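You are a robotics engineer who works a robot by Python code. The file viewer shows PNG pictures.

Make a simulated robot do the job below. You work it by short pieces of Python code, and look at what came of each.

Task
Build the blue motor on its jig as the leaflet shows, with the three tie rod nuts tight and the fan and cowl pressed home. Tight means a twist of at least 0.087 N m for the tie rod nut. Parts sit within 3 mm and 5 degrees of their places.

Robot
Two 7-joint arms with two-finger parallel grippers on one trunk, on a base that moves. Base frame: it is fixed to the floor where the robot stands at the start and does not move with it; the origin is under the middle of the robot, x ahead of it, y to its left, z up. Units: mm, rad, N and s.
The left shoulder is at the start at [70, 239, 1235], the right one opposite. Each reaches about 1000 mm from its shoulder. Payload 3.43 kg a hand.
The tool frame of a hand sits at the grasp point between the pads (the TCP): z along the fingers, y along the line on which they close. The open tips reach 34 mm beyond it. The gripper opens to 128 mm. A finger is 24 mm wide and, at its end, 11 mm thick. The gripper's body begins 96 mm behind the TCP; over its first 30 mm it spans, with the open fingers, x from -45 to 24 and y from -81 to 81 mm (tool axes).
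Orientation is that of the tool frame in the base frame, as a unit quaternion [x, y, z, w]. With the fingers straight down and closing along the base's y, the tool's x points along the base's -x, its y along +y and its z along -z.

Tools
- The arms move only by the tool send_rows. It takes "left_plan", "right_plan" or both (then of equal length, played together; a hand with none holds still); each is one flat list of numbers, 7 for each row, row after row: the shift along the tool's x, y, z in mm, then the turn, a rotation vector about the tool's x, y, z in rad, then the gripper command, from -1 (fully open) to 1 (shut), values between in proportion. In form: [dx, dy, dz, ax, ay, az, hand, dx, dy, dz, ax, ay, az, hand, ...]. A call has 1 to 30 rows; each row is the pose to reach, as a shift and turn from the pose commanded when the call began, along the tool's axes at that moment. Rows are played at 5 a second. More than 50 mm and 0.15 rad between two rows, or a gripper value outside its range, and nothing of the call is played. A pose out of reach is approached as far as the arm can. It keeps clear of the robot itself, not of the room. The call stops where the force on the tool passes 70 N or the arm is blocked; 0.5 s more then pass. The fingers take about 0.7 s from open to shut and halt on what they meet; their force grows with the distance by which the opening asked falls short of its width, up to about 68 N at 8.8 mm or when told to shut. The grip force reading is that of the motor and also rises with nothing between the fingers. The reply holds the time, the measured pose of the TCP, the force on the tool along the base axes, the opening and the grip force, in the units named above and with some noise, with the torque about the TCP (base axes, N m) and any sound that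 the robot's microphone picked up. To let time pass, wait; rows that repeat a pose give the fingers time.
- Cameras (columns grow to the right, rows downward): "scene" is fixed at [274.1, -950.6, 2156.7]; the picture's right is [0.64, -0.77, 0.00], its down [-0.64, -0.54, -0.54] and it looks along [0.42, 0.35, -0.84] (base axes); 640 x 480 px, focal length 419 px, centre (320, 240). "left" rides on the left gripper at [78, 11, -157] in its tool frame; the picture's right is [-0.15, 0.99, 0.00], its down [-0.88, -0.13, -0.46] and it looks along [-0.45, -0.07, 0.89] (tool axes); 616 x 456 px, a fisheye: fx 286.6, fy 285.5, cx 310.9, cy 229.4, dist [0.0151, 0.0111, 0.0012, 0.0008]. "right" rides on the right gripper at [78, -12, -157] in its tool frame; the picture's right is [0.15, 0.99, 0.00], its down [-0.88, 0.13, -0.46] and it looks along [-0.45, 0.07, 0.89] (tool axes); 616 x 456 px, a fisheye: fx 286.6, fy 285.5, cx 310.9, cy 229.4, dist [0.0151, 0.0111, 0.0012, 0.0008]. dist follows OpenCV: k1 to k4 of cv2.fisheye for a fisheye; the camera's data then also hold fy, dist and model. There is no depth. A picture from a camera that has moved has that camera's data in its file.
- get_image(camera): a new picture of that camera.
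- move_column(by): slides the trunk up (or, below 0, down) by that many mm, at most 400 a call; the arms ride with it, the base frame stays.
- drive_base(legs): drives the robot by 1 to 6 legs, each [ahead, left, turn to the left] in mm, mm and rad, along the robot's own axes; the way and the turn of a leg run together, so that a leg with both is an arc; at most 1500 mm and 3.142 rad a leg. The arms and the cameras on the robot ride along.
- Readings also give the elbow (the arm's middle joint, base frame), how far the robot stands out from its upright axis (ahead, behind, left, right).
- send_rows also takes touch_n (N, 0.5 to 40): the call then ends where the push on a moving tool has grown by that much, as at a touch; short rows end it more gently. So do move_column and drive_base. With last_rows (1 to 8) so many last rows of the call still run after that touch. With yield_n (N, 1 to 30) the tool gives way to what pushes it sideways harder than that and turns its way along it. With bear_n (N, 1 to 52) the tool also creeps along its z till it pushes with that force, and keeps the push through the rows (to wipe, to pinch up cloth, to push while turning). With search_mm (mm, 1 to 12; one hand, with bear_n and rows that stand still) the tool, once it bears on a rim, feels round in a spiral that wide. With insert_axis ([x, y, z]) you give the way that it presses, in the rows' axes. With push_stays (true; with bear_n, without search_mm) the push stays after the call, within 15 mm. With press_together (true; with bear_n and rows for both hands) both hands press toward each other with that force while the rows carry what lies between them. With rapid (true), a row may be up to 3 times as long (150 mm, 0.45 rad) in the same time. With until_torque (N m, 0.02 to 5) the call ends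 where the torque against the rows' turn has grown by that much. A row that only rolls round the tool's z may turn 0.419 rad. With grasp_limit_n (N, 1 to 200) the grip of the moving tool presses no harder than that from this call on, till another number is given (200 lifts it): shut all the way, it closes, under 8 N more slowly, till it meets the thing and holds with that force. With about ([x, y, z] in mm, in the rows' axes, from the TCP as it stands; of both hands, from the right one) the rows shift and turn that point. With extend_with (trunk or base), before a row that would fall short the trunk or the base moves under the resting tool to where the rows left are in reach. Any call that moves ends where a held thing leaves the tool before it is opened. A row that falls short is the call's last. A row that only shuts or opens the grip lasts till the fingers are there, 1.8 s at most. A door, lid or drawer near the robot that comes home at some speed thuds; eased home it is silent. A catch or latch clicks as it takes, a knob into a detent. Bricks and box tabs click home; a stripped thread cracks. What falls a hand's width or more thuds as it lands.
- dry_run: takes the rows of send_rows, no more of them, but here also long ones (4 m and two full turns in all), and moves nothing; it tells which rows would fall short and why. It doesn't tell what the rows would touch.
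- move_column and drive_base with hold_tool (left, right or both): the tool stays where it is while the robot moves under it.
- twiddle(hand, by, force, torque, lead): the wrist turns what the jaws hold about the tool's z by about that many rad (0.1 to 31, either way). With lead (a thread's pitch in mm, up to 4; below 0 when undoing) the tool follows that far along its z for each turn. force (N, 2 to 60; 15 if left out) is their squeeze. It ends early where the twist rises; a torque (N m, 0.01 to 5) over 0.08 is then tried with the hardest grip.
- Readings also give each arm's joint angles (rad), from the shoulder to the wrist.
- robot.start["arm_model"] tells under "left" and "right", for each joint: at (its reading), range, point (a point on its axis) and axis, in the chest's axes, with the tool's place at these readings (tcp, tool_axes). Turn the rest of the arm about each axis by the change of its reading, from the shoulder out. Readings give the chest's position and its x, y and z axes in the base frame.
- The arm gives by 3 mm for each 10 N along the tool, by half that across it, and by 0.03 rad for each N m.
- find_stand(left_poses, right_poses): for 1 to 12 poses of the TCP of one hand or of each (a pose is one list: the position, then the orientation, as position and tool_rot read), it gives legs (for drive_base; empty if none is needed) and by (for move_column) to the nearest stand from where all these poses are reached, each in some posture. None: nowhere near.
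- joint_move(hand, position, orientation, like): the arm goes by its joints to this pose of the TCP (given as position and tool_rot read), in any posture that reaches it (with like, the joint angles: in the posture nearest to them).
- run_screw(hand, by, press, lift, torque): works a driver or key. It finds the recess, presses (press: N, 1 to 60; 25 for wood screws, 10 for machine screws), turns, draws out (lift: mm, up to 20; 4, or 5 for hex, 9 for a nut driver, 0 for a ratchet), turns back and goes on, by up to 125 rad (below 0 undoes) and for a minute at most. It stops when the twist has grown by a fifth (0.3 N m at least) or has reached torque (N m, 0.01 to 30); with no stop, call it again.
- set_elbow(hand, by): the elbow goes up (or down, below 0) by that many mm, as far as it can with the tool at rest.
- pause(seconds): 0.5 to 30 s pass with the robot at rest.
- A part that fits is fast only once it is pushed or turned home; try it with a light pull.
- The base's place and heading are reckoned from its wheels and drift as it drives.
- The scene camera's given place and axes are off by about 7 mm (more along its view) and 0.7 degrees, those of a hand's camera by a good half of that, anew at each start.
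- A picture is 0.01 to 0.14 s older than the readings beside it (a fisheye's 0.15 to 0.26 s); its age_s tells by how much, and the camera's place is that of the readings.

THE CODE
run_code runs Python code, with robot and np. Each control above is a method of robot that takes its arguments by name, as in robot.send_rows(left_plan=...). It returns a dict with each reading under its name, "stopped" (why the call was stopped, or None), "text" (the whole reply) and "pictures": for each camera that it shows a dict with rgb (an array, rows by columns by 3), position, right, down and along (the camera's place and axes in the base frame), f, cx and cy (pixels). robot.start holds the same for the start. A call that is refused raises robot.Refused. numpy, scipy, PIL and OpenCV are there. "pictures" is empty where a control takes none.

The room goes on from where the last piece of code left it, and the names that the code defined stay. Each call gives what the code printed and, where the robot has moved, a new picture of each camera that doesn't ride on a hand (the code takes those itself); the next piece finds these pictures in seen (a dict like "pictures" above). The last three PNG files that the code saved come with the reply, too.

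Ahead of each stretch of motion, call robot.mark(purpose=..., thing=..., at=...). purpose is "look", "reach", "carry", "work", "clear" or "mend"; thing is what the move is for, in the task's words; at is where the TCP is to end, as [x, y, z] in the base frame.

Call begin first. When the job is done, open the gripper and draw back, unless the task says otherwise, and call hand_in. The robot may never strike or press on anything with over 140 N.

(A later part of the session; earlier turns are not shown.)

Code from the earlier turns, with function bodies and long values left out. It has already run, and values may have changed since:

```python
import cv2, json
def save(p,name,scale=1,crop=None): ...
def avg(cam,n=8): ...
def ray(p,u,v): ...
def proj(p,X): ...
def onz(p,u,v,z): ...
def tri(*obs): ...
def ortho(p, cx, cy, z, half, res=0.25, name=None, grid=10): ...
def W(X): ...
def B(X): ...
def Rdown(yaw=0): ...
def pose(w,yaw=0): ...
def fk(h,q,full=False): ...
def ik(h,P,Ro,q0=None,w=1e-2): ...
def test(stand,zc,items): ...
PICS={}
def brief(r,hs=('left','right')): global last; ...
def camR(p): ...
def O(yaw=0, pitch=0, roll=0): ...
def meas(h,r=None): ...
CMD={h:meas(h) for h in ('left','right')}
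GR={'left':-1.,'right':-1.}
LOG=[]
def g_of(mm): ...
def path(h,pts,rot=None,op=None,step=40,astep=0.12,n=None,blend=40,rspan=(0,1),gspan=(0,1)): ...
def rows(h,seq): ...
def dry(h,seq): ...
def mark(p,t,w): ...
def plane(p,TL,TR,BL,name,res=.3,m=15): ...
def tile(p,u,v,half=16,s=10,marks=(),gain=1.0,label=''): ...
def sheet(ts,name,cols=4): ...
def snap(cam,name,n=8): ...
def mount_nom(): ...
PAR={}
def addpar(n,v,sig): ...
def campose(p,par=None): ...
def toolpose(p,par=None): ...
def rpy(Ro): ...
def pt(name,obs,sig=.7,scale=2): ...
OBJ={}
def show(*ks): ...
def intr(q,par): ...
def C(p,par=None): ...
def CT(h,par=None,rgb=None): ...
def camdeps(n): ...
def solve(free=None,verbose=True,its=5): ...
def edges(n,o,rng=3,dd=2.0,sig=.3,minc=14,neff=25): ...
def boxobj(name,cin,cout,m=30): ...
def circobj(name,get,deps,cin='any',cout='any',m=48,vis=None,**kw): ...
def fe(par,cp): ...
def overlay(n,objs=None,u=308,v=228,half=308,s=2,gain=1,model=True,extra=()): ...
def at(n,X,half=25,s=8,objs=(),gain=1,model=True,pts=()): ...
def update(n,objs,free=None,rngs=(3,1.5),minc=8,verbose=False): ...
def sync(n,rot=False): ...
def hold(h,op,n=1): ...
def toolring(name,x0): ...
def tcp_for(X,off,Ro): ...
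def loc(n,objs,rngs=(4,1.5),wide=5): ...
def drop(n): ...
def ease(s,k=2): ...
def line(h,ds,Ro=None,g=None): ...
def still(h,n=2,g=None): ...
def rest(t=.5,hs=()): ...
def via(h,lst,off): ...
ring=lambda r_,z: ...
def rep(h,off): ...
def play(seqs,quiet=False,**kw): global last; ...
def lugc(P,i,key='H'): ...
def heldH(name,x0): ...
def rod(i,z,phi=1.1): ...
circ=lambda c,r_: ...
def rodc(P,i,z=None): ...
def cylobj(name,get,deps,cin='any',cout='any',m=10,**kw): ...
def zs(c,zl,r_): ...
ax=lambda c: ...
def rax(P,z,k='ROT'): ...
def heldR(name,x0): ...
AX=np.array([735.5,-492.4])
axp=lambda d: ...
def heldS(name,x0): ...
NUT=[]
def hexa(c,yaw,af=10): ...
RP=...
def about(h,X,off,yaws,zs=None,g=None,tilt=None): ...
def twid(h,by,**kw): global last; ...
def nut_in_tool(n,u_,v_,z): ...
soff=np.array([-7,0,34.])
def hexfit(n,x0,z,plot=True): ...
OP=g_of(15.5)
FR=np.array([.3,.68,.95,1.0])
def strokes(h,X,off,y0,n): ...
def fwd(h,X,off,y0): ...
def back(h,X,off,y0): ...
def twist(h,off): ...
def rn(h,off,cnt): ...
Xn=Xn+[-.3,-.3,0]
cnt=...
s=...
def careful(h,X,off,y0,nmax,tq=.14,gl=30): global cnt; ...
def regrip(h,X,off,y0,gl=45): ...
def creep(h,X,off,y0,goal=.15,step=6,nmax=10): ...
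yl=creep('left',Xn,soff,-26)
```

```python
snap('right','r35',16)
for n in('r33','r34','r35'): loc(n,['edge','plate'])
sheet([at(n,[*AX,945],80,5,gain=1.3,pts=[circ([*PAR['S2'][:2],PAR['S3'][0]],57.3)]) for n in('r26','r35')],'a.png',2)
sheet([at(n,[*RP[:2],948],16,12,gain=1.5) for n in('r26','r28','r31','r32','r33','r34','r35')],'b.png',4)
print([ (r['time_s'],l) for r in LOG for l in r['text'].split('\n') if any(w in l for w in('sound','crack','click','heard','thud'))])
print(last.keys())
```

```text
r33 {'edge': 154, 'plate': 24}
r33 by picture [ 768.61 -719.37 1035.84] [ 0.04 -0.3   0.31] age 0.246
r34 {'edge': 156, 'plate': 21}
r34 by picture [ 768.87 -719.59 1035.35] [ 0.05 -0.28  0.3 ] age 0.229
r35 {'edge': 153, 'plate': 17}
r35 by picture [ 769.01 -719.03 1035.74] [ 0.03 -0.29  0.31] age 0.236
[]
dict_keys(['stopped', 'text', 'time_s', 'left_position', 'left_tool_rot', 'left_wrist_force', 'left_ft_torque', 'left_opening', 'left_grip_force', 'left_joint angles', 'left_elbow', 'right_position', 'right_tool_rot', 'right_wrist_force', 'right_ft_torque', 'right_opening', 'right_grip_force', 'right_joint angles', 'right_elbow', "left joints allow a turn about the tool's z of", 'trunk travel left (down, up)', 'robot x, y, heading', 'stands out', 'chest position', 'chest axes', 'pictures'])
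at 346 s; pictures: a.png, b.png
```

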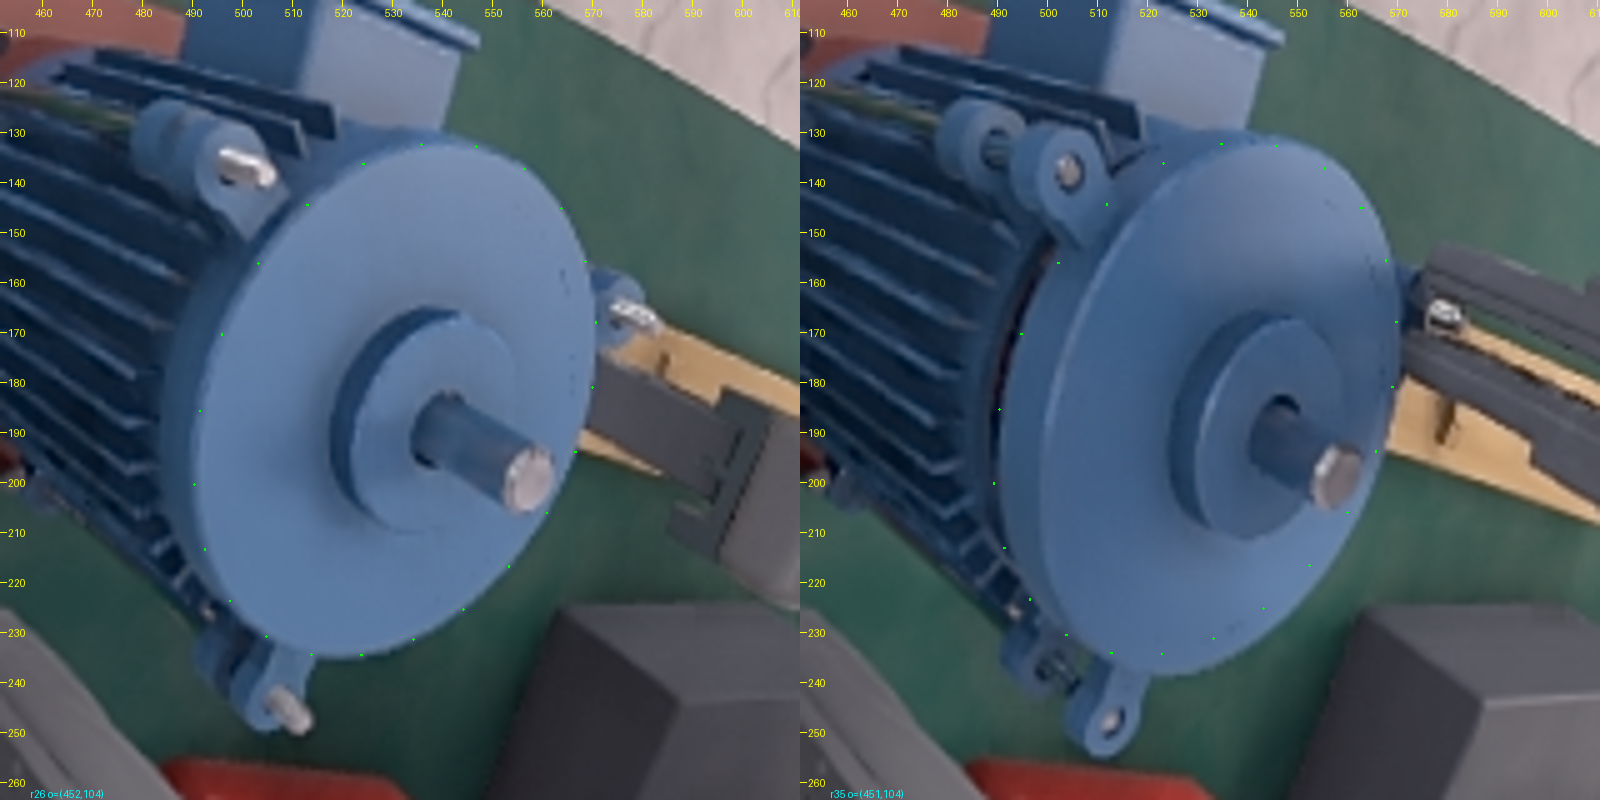

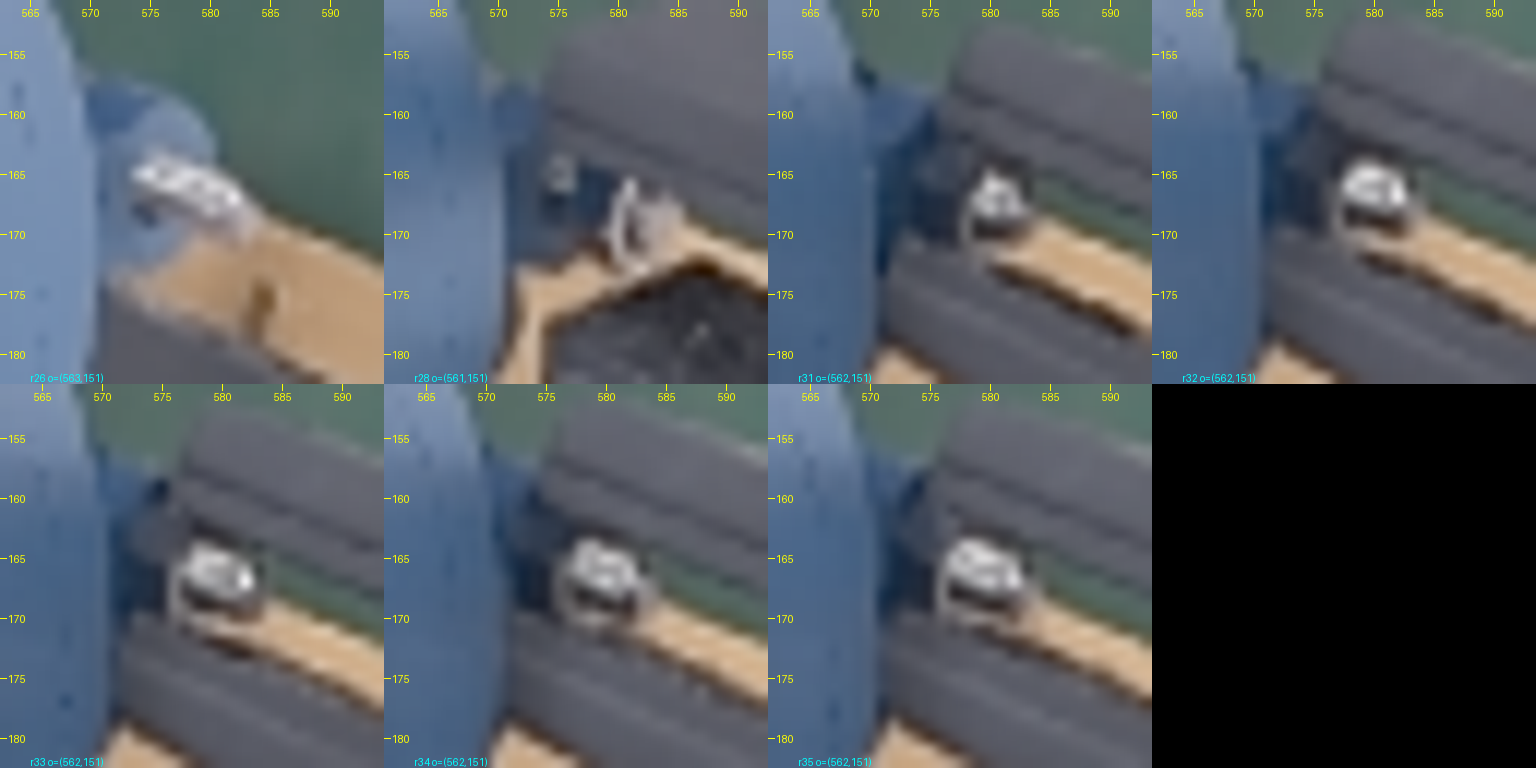

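```python
sheet([tile(PICS[n],535,190,66,4,gain=1.3,label=n) for n in('r27','r31','r32','r33','r34','r35')],'a.png',3)
```

```text
at 346 s; pictures: a.png
```

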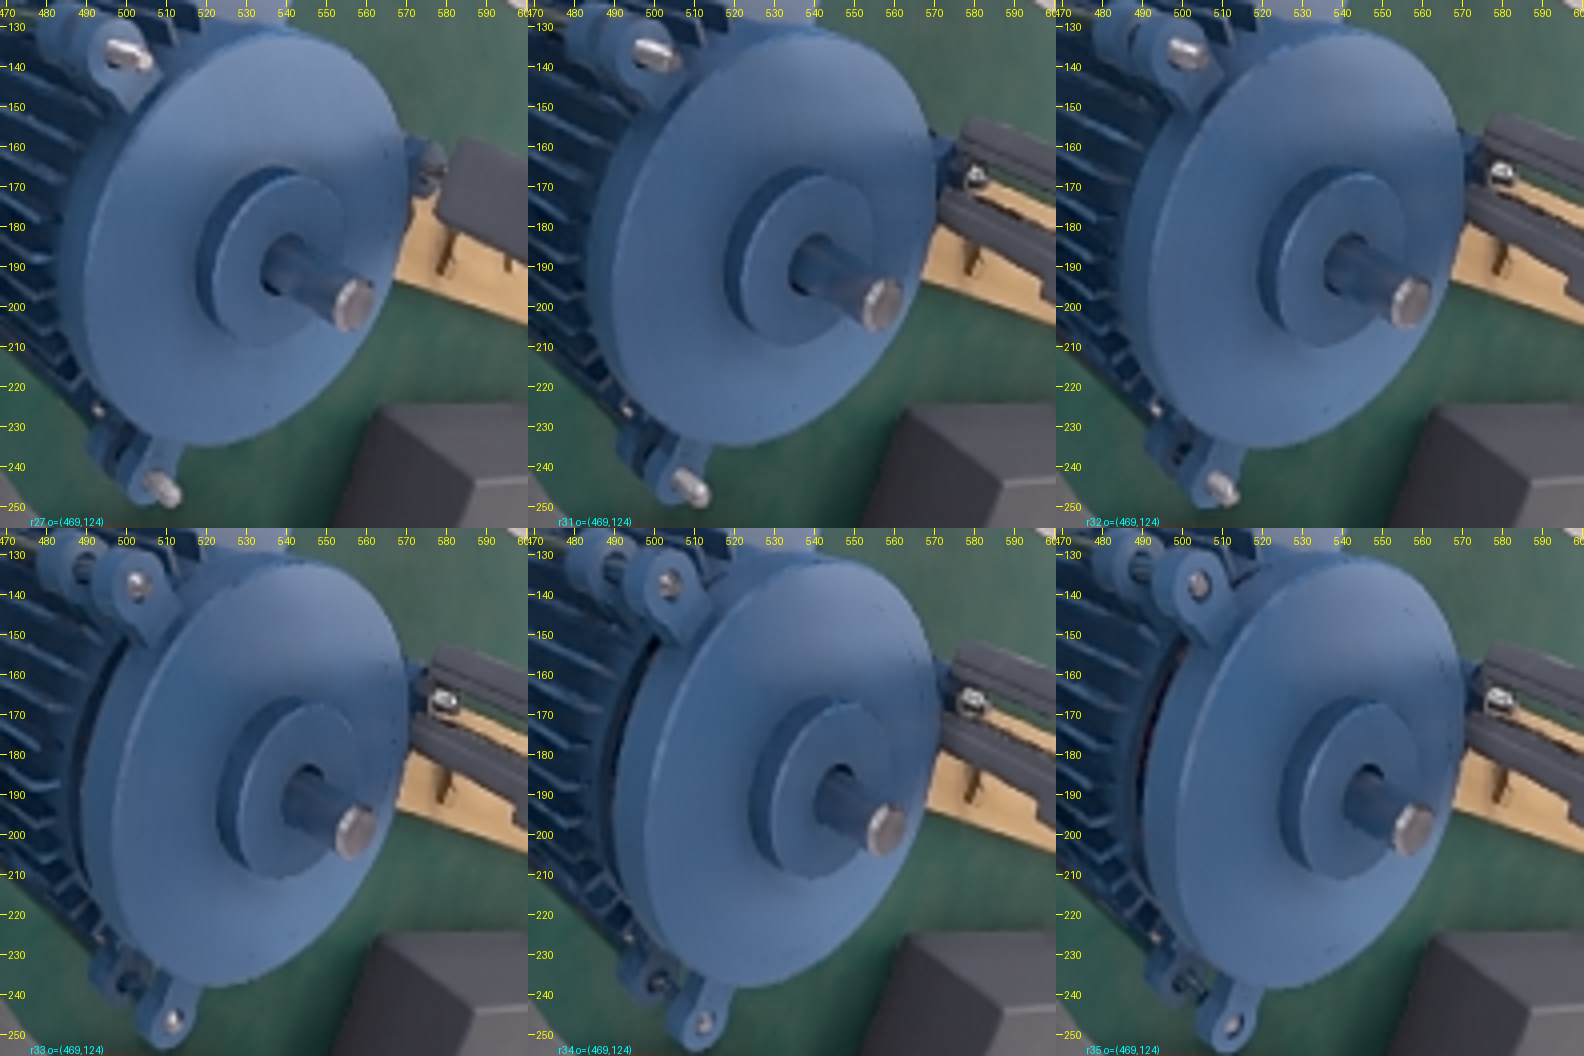

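```python
mark('mend','the first tie rod nut',CMD['left'][0])
def rev(h,X,off,y0,first=False):
    s=[] if first else about(h,X,off,[y0]+list(y0-60*FR),g=OP)
    return s+about(h,X,off,[y0-60]+list(y0-60+60*FR),g=1.0)
ts=[]; n_=0
for k,m in enumerate((3,3,3,3,2)):
    Xn[2]=(946.1,946.6,947.1,947.5,947.8)[k]
    s=[]
    for j in range(m): s+=rev('left',Xn,soff,-26,first=(k==0 and j==0))
    if k: s[0]=(CMD['left'][0],CMD['left'][1],OP)
    r=play({'left':s},quiet=True,rapid=True,grasp_limit_n=35); n_+=m; rn('left',soff,n_)
    ts.append(tile(snap('right','t2'),535,190,66,4,gain=1.3,label=str(n_)))
    if r['stopped']: break
sheet(ts+[tile(PICS['r27'],535,190,66,4,gain=1.3)],'a.png',3)
```

```text
3 t 352.4 pt [ 697.44 -432.    946.29] yaw -26.0 F [2.01 2.3  0.7 ] twist -0.020 open 9.2 grip 43.0 
6 t 360.0 pt [ 697.51 -432.16  946.79] yaw -25.8 F [ 0.48  1.03 -1.1 ] twist -0.008 open 9.2 grip 44.9 
9 t 367.6 pt [ 697.82 -430.82  947.5 ] yaw -25.7 F [1.55 1.36 2.2 ] twist -0.023 open 9.2 grip 43.6 
12 t 375.6 pt [ 698.02 -430.99  947.58] yaw -26.1 F [1.48 0.97 0.4 ] twist -0.010 open 9.3 grip 31.0 
14 t 381.2 pt [ 697.42 -430.56  947.87] yaw -26.0 F [-1.42  3.59 -0.9 ] twist 0.012 open 9.3 grip 32.3
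at 381 s; pictures: scene, a.png
```

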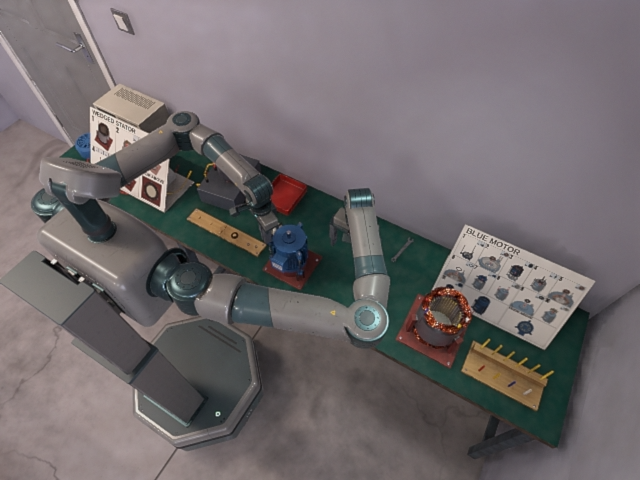

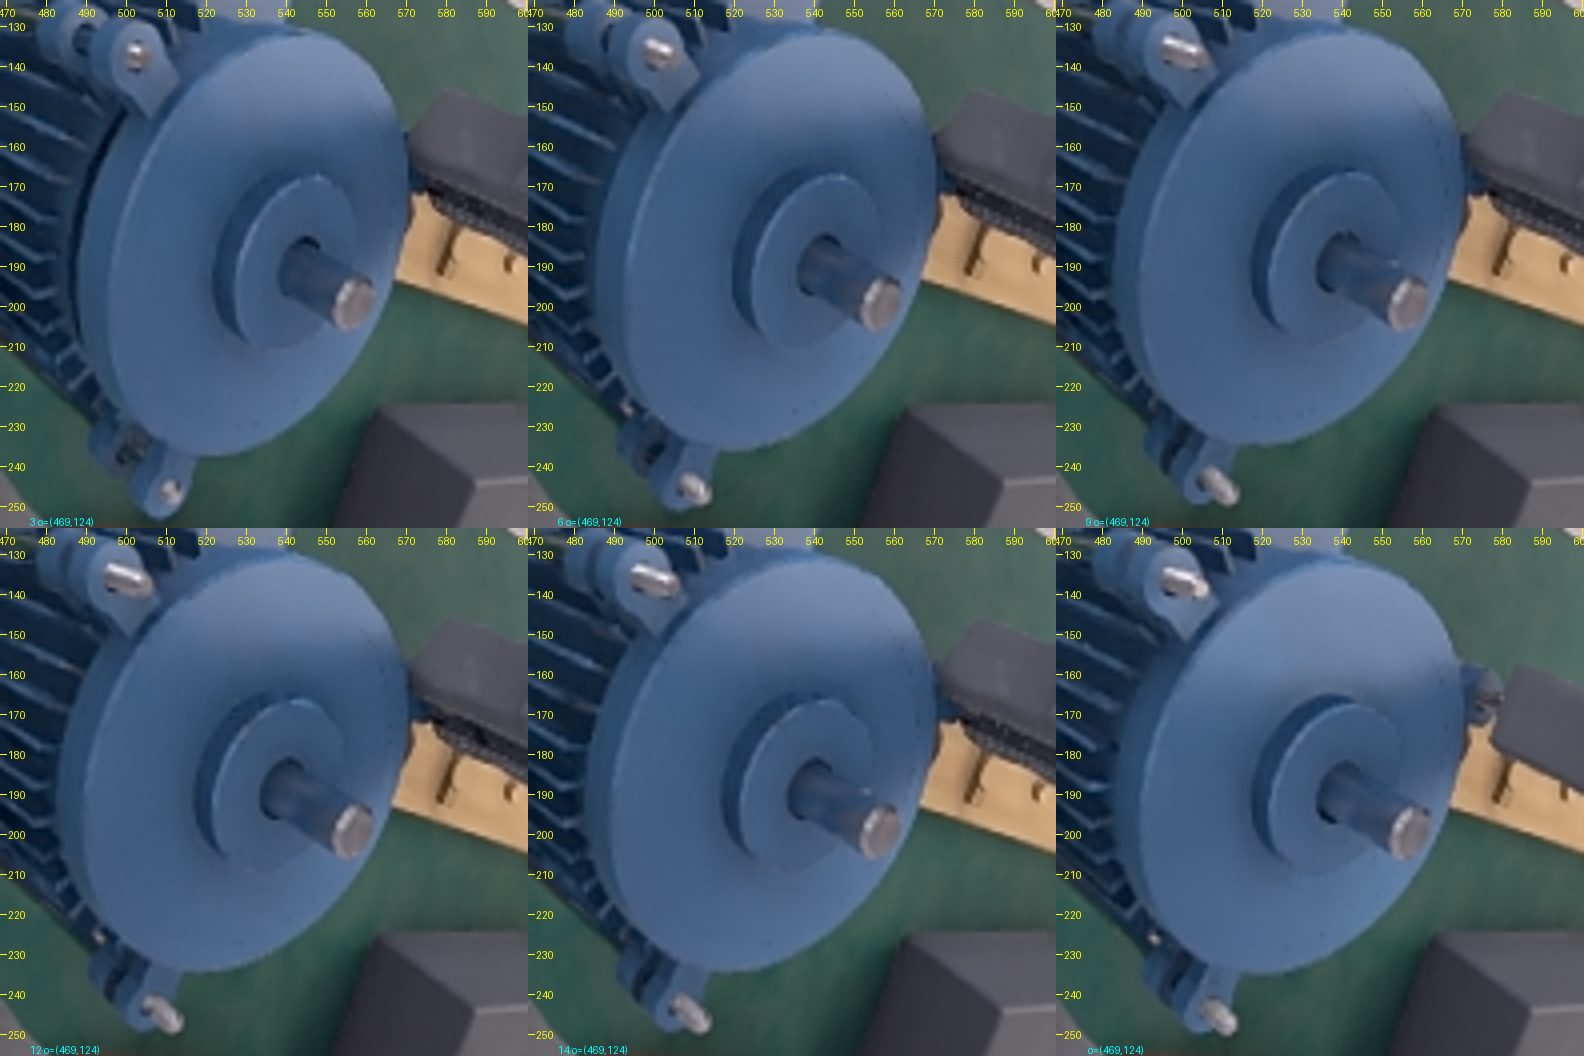

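```python
from scipy.ndimage import gaussian_filter
def shift(a,b,box):
    def prep(p):
        g=np.log(p['rgb'].mean(-1)+10); return (gaussian_filter(g,.7)-gaussian_filter(g,3)).astype(np.float32)
    A=prep(a); Bq=prep(b); x0,y0,x1,y1=box; m=8
    res=cv2.matchTemplate(Bq[y0-m:y1+m,x0-m:x1+m],A[y0:y1,x0:x1],cv2.TM_CCOEFF_NORMED); res=cv2.resize(res,None,fx=20,fy=20,interpolation=cv2.INTER_CUBIC)
    _,mx,_,l_=cv2.minMaxLoc(res); return (np.array(l_)+.5)/20-.5-m
def liftR(ref,p): return shift(ref,p,(517,165,532,210))-shift(ref,p,(440,140,478,200))
ref=snap('right','r36',12); print(liftR(ref,PICS['r27']),liftR(ref,PICS['r32']),liftR(ref,PICS['r33']))
mark('work','the first tie rod nut',CMD['left'][0])
Xn[2]=947.8
s=about('left',Xn,soff,list(-26-60*FR),g=1.0)+(back('left',Xn,soff,-26)+fwd('left',Xn,soff,-26))*2
r=play({'left':s},quiet=True,rapid=True); rn('left',soff,3); print(liftR(ref,snap('right','t2')))
for k in(4,5,6,7):
    r=play({'left':back('left',Xn,soff,-26)+fwd('left',Xn,soff,-26)},quiet=True,rapid=True); rn('left',soff,k); d=liftR(ref,snap('right','t2')); print(d)
    if d[0]>.12 or k==5: break
```

```text
[0.1  0.25] [1.8 0.4] [5.5 2. ]
3 t 387.3 pt [ 698.43 -431.56  948.08] yaw -85.8 F [-2.17  0.98 -0.6 ] twist 0.014 open 9.3 grip 31.8 
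[-0.25 -0.2 ]
4 t 390.2 pt [ 697.54 -432.28  948.99] yaw -86.0 F [-2.79  0.27  0.9 ] twist 0.009 open 9.3 grip 31.7 
[-0.15 -0.1 ]
5 t 394.0 pt [ 697.7  -431.49  946.87] yaw -85.7 F [-0.56  0.3  -1.1 ] twist 0.004 open 9.3 grip 33.8 
[0.8 0.6]
at 394 s; pictures: scene
```

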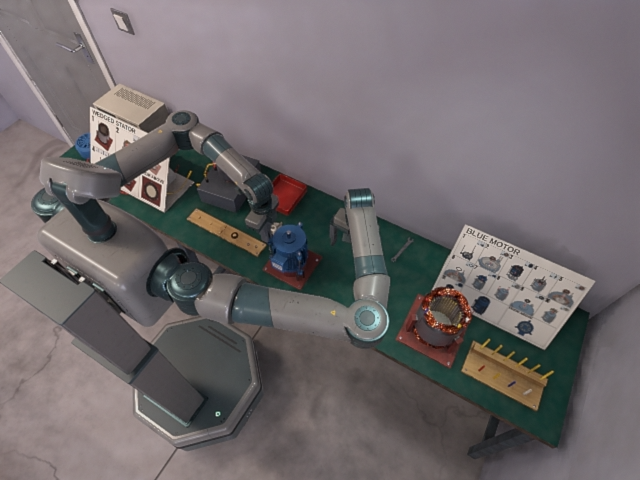

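```python
r=play({'left':about('left',Xn,soff,list(-86+60*FR),g=1.0)+about('left',Xn,soff,[-26],g=g_of(17))},quiet=True,rapid=True); rn('left',soff,4); print(liftR(ref,snap('right','t2')))
XnL=Xn.copy()
print(NUT,CMD['left'][0],meas('left')[0])
```

```text
4 t 396.4 pt [ 696.88 -430.57  948.18] yaw -25.8 F [-0.53 -0.11  0.7 ] twist 0.012 open 17.0 grip 0.1 
[-0.2  -0.05]
[array([ 726.09, -267.31,  774.78]), array([ 720.13, -298.78,  774.85]), array([ 727.22, -331.48,  774.72])] [ 691.84 -428.96  981.8 ] [ 690.62 -427.6   982.2 ]
at 396 s; pictures: scene
```

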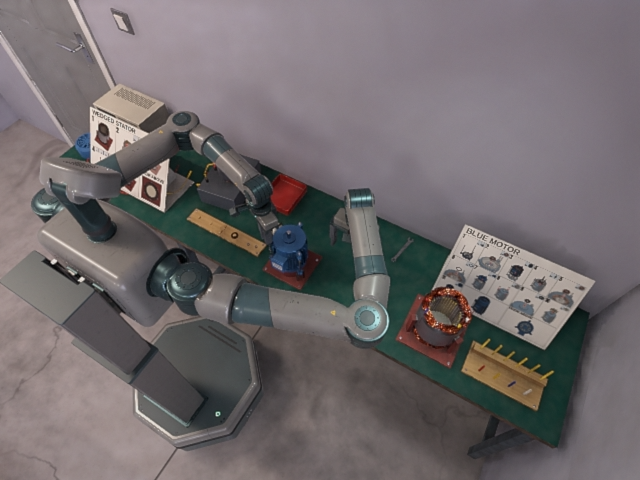

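```python
N=NUT[2]; T1=O(1.1); foff=np.array([7,0,34.])
CMD['left']=(CMD['left'][0]+[-.2,1.2,0],CMD['left'][1])
tg=tcp_for([N[0],N[1],783],foff,T1)
mark('reach','the second tie rod nut',[tg[0],tg[1],805.3])
P0=CMD['left'][0]
s=path('left',[[P0[0],P0[1],1020],[730,-325,1000],[tg[0],tg[1]+2,880],tg],T1,op=20,blend=[18,60,30],step=36,rspan=(.1,.7))
r=play({'left':s}); rest(.5)
p=snap('left','l46'); P,Ro=loc('l46',['board','edge','seo','plate']); print(Ro.inv().apply(N-P))
snap('right','r37',12); print(liftR(ref,PICS['r37']))
sheet([at('l46',N,33,12,gain=1.2,pts=[hexa(N,1.1)]),tile(PICS['r37'],535,190,66,6,gain=1.3)],'a.png',2)
```

```text
t 399.1 stopped: None
left W [ 733.39 -333.32  816.6 ] rpy [ 0.22 -0.14  0.93] F [-0.31  0.56 -0.4 ] T [ 0.02 -0.01 -0.02] open 20.3 grip 0.1 q [ 1.34  0.07 -1.8   1.76 -1.85  1.38 -1.39]
t 399.6 stopped: None
l46 {'board': 43, 'edge': 68, 'seo': 25, 'plate': 18}
l46 by picture [ 732.66 -332.38  815.93] [ 0.13 -0.16  1.02] age 0.252
[ 5.53  0.9  41.2 ]
[0.7  0.65]
at 400 s; pictures: scene, a.png
```

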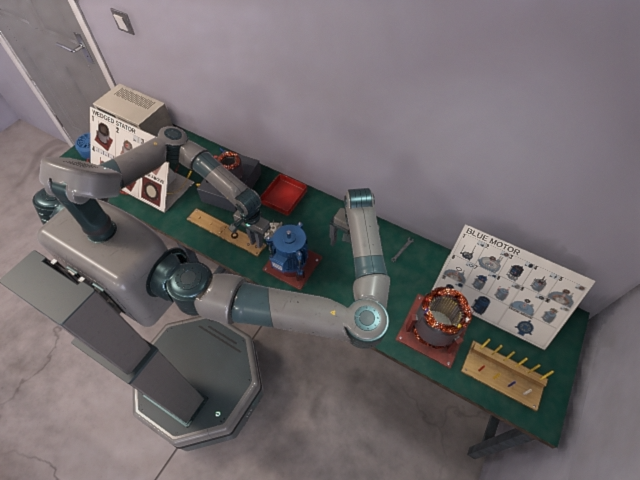

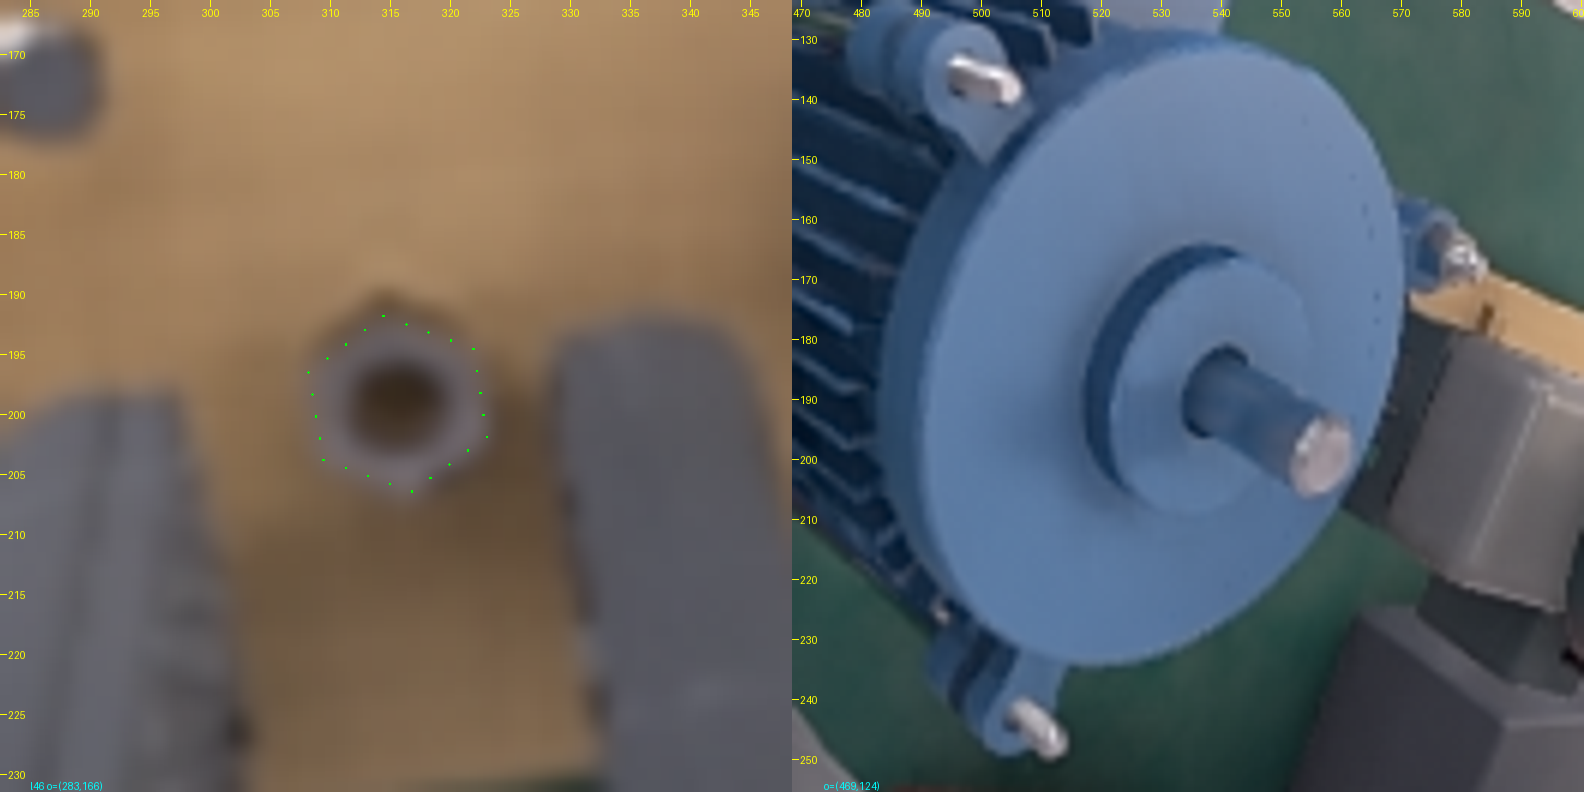

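```python
import inspect
print(FR, OP, NUT, foff, rpy(T1), N)
print(toolpose('l46'))
save(PICS['l46'],'a.png',1.5); save(PICS['r37'],'b.png',1.5)
```

```text
[0.3  0.68 0.95 1.  ] 0.7578125 [array([ 726.09, -267.31,  774.78]), array([ 720.13, -298.78,  774.85]), array([ 727.22, -331.48,  774.72])] [ 7.  0. 34.] [0.  0.  1.1] [ 727.22 -331.48  774.72]
(array([ 732.66, -332.38,  815.93]), Rotation.from_matrix(array([[-1.  , -0.02,  0.  ],
                            [-0.02,  1.  ,  0.  ],
                            [-0.  ,  0.  , -1.  ]])))
at 400 s; pictures: a.png, b.png
```

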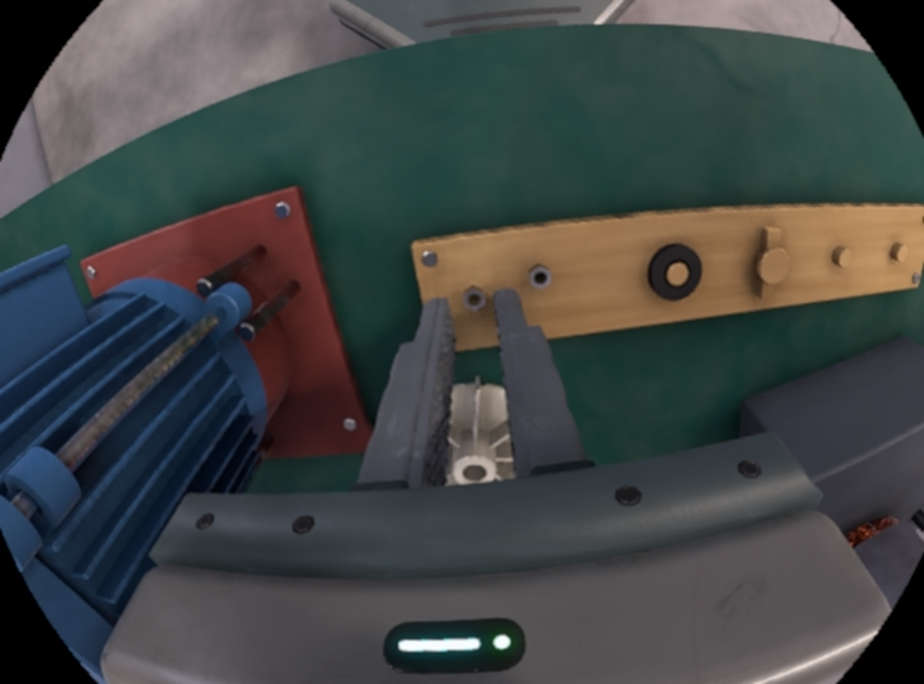

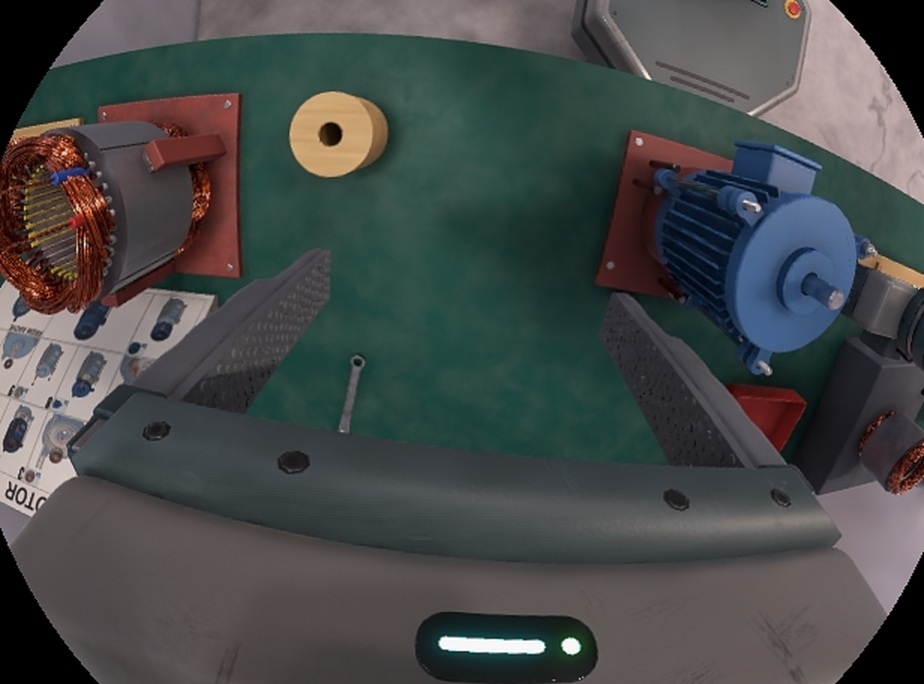

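```python
sync('l46')
G=tcp_for(N,foff,T1); G[2]=805.3
mark('reach','tie rod nut',G)
P0=CMD['left'][0]
s=[(np.r_[G[:2],812.],T1,GR['left']),(np.r_[G[:2],807.5],T1,GR['left']),(G,T1,GR['left'])]
play({'left':ease(s)},touch_n=6)
rep('left',foff)
snap('left','l47',6); loc('l47',['board','edge','plate','seo','S2o'])
P,Ro=toolpose('l47'); print('nut in tool',Ro.inv().apply(N-P))
sheet([at('l47',N,25,14,pts=[hexa(N,0)])],'a.png')
```

```text
sync l46 [ 732.66 -332.38  815.93] [ 0.13 -0.16  1.02] shift [-1.57 -1.03 -1.07] vs read [-0.75  0.85 -0.47]
t 400.8 stopped: None
left W [ 735.17 -332.41  806.5 ] rpy [ 0.22 -0.14  1.04] F [-0.02 -0.1   0.5 ] T [ 0.05 -0.03  0.  ] open 20.3 grip 0.1 q [ 1.33  0.08 -1.81  1.75 -1.87  1.37 -1.4 ]
pt [ 728.25 -332.4   772.48] cmd [ 727.22 -331.48  771.3 ] rpy [ 0.22 -0.14  1.04] F [-0.02 -0.1   0.5 ] T [ 0.05 -0.03  0.  ] open 20.3  []
l47 {'board': 42, 'edge': 65, 'plate': 17, 'seo': 26, 'S2o': 0}
l47 by picture [ 734.5  -331.25  807.09] [ 0.17 -0.09  1.05] age 0.249
nut in tool [ 7.33 -0.19 32.36]
at 401 s; pictures: scene, a.png
```

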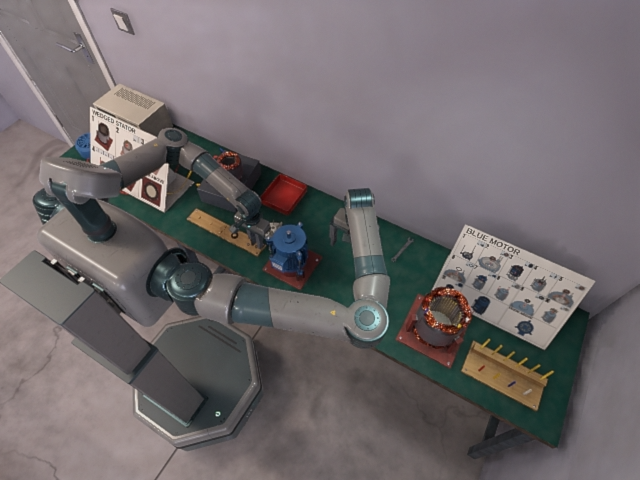

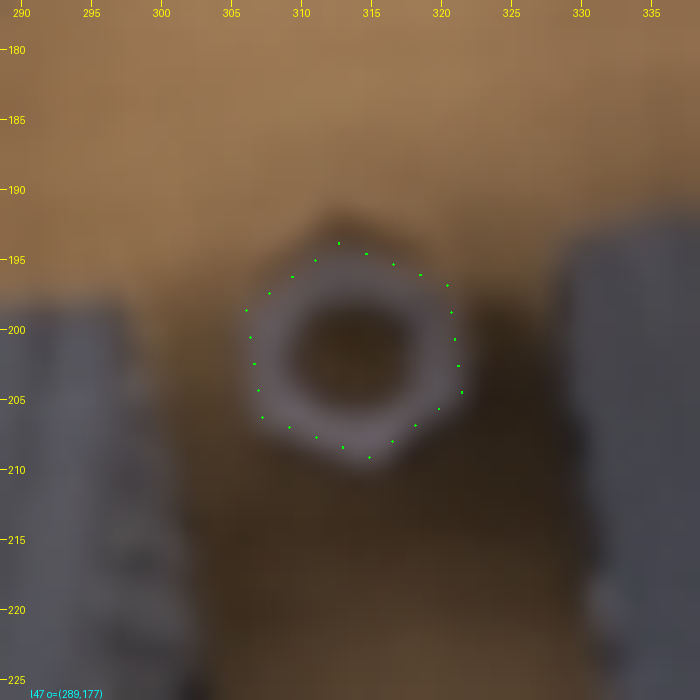

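```python
snap('left','l47',6); loc('l47',['board','edge','plate','seo','S2o'])
P,Ro=toolpose('l47'); print('nut in tool',Ro.inv().apply(N-P)); print(PICS['l47'].keys())
r=robot.get_image(camera='left'); print(r['text'])
```

```text
l47 {'board': 43, 'edge': 65, 'plate': 18, 'seo': 26, 'S2o': 0}
l47 by picture [ 734.49 -331.26  807.12] [ 0.17 -0.09  1.06] age 0.249
nut in tool [ 7.32 -0.18 32.39]
dict_keys(['position', 'right', 'down', 'along', 'f', 'cx', 'cy', 'fy', 'dist', 'model', 'age_s', 'rgb', 'cam', 'read', 'stand', 'cmd', 'name', '_R', '_P'])
taken
at 401 s; pictures: none, as the robot has not moved
```

```python
play({'left':line('left',[[0,0,-.8]])+line('left',[[0,0,-.8]]*2,g=1.0)},grasp_limit_n=30)
rep('left',foff)
snap('left','l48',6); loc('l48',['board','edge','plate','seo','S2o'])
P,Ro=toolpose('l48'); nt=Ro.inv().apply(N-P); print('nut in tool',nt)
q,t=hexfit('l48',nt[:2],nt[2]); print(q)
sheet([t],'a.png')
```

```text
t 402.3 stopped: None
left W [ 735.1  -332.19  806.2 ] rpy [ 0.34 -0.03  1.04] F [0.43 0.13 0.3 ] T [ 0.    0.02 -0.01] open 8.9 grip 43.6 q [ 1.33  0.07 -1.81  1.75 -1.86  1.37 -1.4 ]
pt [ 728.12 -332.12  772.2 ] cmd [ 727.22 -331.48  770.5 ] rpy [ 0.34 -0.03  1.04] F [0.17 0.28 1.19] T [ 0.    0.02 -0.01] open 8.9  []
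l48 {'board': 49, 'edge': 63, 'plate': 18, 'seo': 26, 'S2o': 0}
l48 by picture [ 734.5  -330.97  805.73] [ 0.19 -0.06  1.04] age 0.235
nut in tool [ 7.32 -0.48 31.  ]
[ 7.54 -0.99  4.62]
at 402 s; pictures: scene, a.png
```

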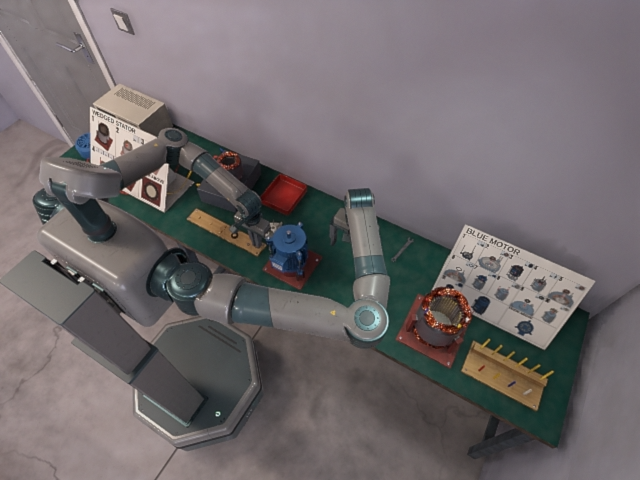

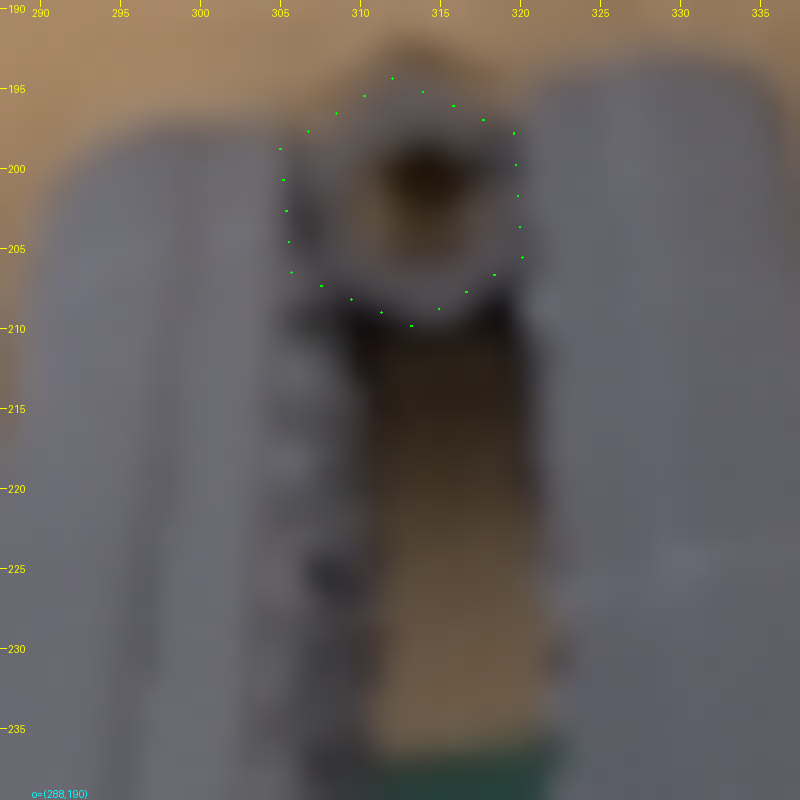

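```python
sync('l48')
RF=rodc(PAR,0); print(RF)
noff=np.array([7.35,-0.2,36.3])
XF=np.array([RF[0],RF[1],963.5])
G=tcp_for(XF,noff,T1); print(G)
P0=CMD['left'][0]
s=path('left',[[P0[0],P0[1]+4,930],[770,-380,1020],[G[0],G[1],1020],G],T1,blend=[40,50,18],step=42)
mark('carry','tie rod nut',G)
play({'left':ease(s)})
rest(.6)
snap('left','l49',8); snap('right','r38',8)
save(PICS['l49'],'a.png',1.5); save(PICS['r38'],'b.png',1.5); print(list(OBJ.keys()) if 'OBJ' in globals() else '')
```

```text
sync l48 [ 734.5  -330.97  805.73] [ 0.19 -0.06  1.04] shift [0.28 0.37 1.23] vs read [-0.6   1.22 -0.47]
[ 807.04 -490.6   957.81]
[ 814.38 -490.26  999.8 ]
t 405.3 stopped: None
left W [ 815.32 -491.35  999.4 ] rpy [0.01 0.11 1.04] F [0.13 0.18 0.4 ] T [ 0.02 -0.    0.01] open 8.9 grip 43.7 q [ 1.59 -0.29 -1.58  1.16 -1.55  1.56 -1.68]
t 405.9 stopped: None
['board', 'plate', 'edge', 'pocket', 'spig', 'b1', 'b1i', 'b2', 'b2i', 'hb1', 'hb1i', 'hb1b', 'hb1bi', 'hb1c', 'hb1ci', 'hb1d', 'hb1di', 'bt', 'bti', 'floor', 'bs', 'bsi', 'Hh0', 'Ho0', 'Hh1', 'Ho1', 'Hh2', 'Ho2', 'Hi', 'hH0h0', 'hH0h1', 'hH0h2', 'hH0i', 'hHh0', 'hHh1', 'hHh2', 'hHi', 'rt0', 'rt1', 'rt2', 'H2o0', 'H2o1', 'H2o2', 'H2i', 'core', 'shaft', 'rtop', 'rring', 'hRt', 'hRr', 'hb2', 'hb2i', 'r2ring', 'wao', 'wai', 'seo', 'bu', 'hw', 'w2', 'So', 'Sh0', 'Sh1', 'Sh2', 'hSh0', 'hSh1', 'hSh2', 'hSo', 'S2h0', 'S2h1', 'S2h2', 'S2o', 'S2l0', 'S2l1', 'S2l2']
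at 406 s; pictures: scene, a.png, b.png
```

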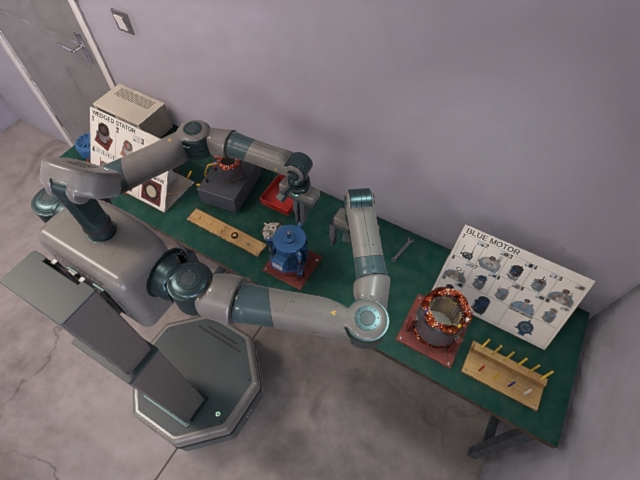

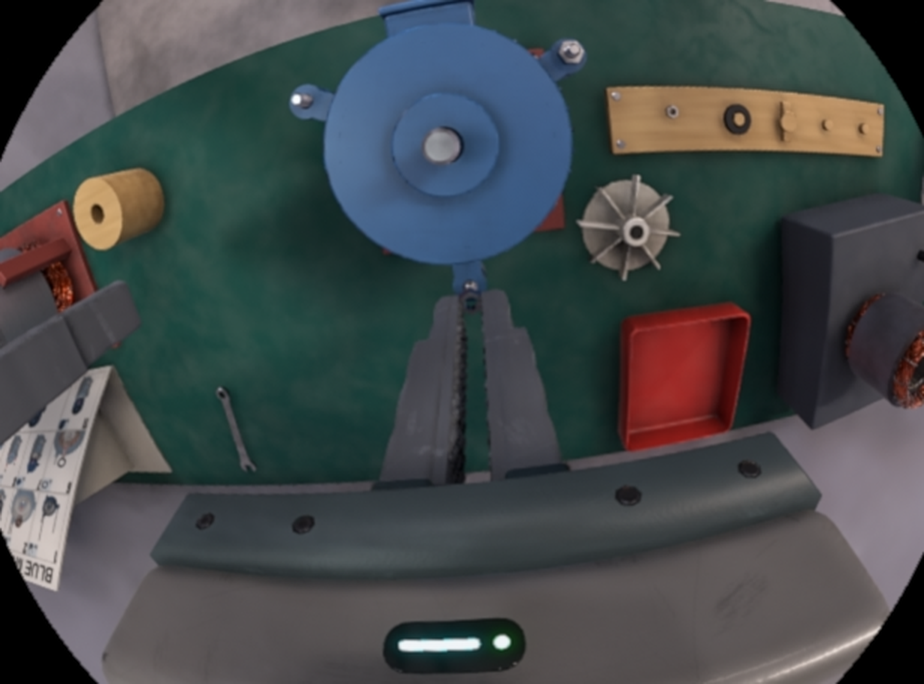

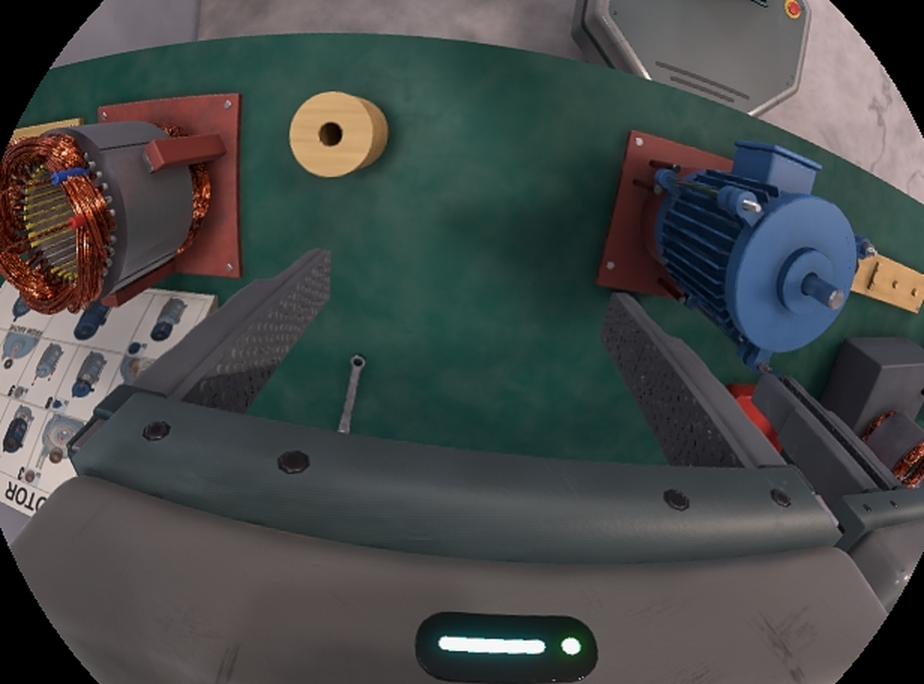

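```python
P,Ro=loc('l49',['board','edge','seo','S2o'])
print('nut bottom',P+Ro.apply(noff), 'rod',RF)
print(liftR(ref,PICS['r38']))
ts=[at('l49',RF,20,12,pts=[circ(RF,3),hexa(P+Ro.apply(noff-[0,0,5.3]),1)]),at('l49',rodc(PAR,1),20,12,pts=[circ(rodc(PAR,1),3)]),at('l49',rodc(PAR,2),20,12,pts=[circ(rodc(PAR,2),3)]),at('r38',RF,20,12,pts=[circ(RF,3)],gain=1.5)]
sheet(ts,'a.png',2)
```

```text
l49 {'board': 44, 'edge': 78, 'seo': 25, 'S2o': 53}
l49 by picture [ 815.59 -490.93  998.39] [0.07 0.1  0.97] age 0.244
nut bottom [ 808.18 -491.21  962.1 ] rod [ 807.04 -490.6   957.81]
[-0.1  0.1]
at 406 s; pictures: a.png
```

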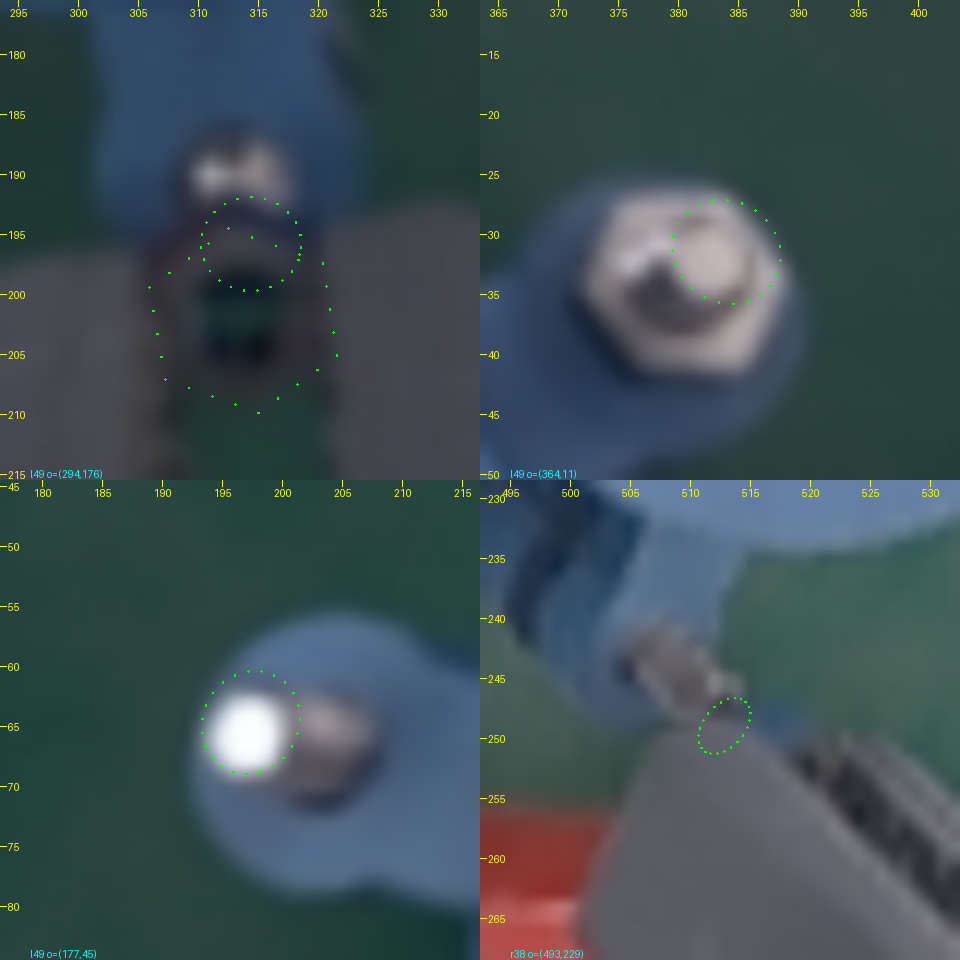

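```python
sync('l49')
XF=np.array([807.05,-490.75,949.])
mark('carry','tie rod nut',tcp_for(XF,noff,T1))
s=[(tcp_for([XF[0],XF[1],z],noff,T1),T1,1.0) for z in (960.5,959,957.5,955.5,953,951,950,949,948.3)]
play({'left':s},touch_n=4); rep('left',noff)
```

```text
sync l49 [ 815.59 -490.93  998.39] [0.07 0.1  0.97] shift [ 1.21 -0.67 -1.41] vs read [ 0.25  0.32 -0.81]
t 407.7 stopped: stopped in row 7 (left hand): the force on the tool changed by as much as was asked; the commanded pose now lies on the row's line, as far along as the tool got
left W [ 814.75 -490.54  993.1 ] rpy [-0.11  0.01  1.16] F [ 1.26 -2.75 -1.6 ] T [-0.06  0.   -0.01] open 8.9 grip 43.6 q [ 1.58 -0.29 -1.59  1.17 -1.56  1.55 -1.67]
   >> ["stopped in row 7 (left hand): the force on the tool changed by as much as was asked; the commanded pose now lies on the row's line, as far along as the tool got"]
pt [ 807.4  -490.96  956.8 ] cmd [ 807.4  -490.88  956.8 ] rpy [-0.11  0.01  1.16] F [ 1.26 -2.75 -1.6 ] T [-0.06  0.   -0.01] open 8.9 stopped in row 7 (left hand): the force on the tool changed by as much as was asked; the commanded pose now lies on the row's line, as far along as the tool got []
at 408 s; pictures: scene
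```

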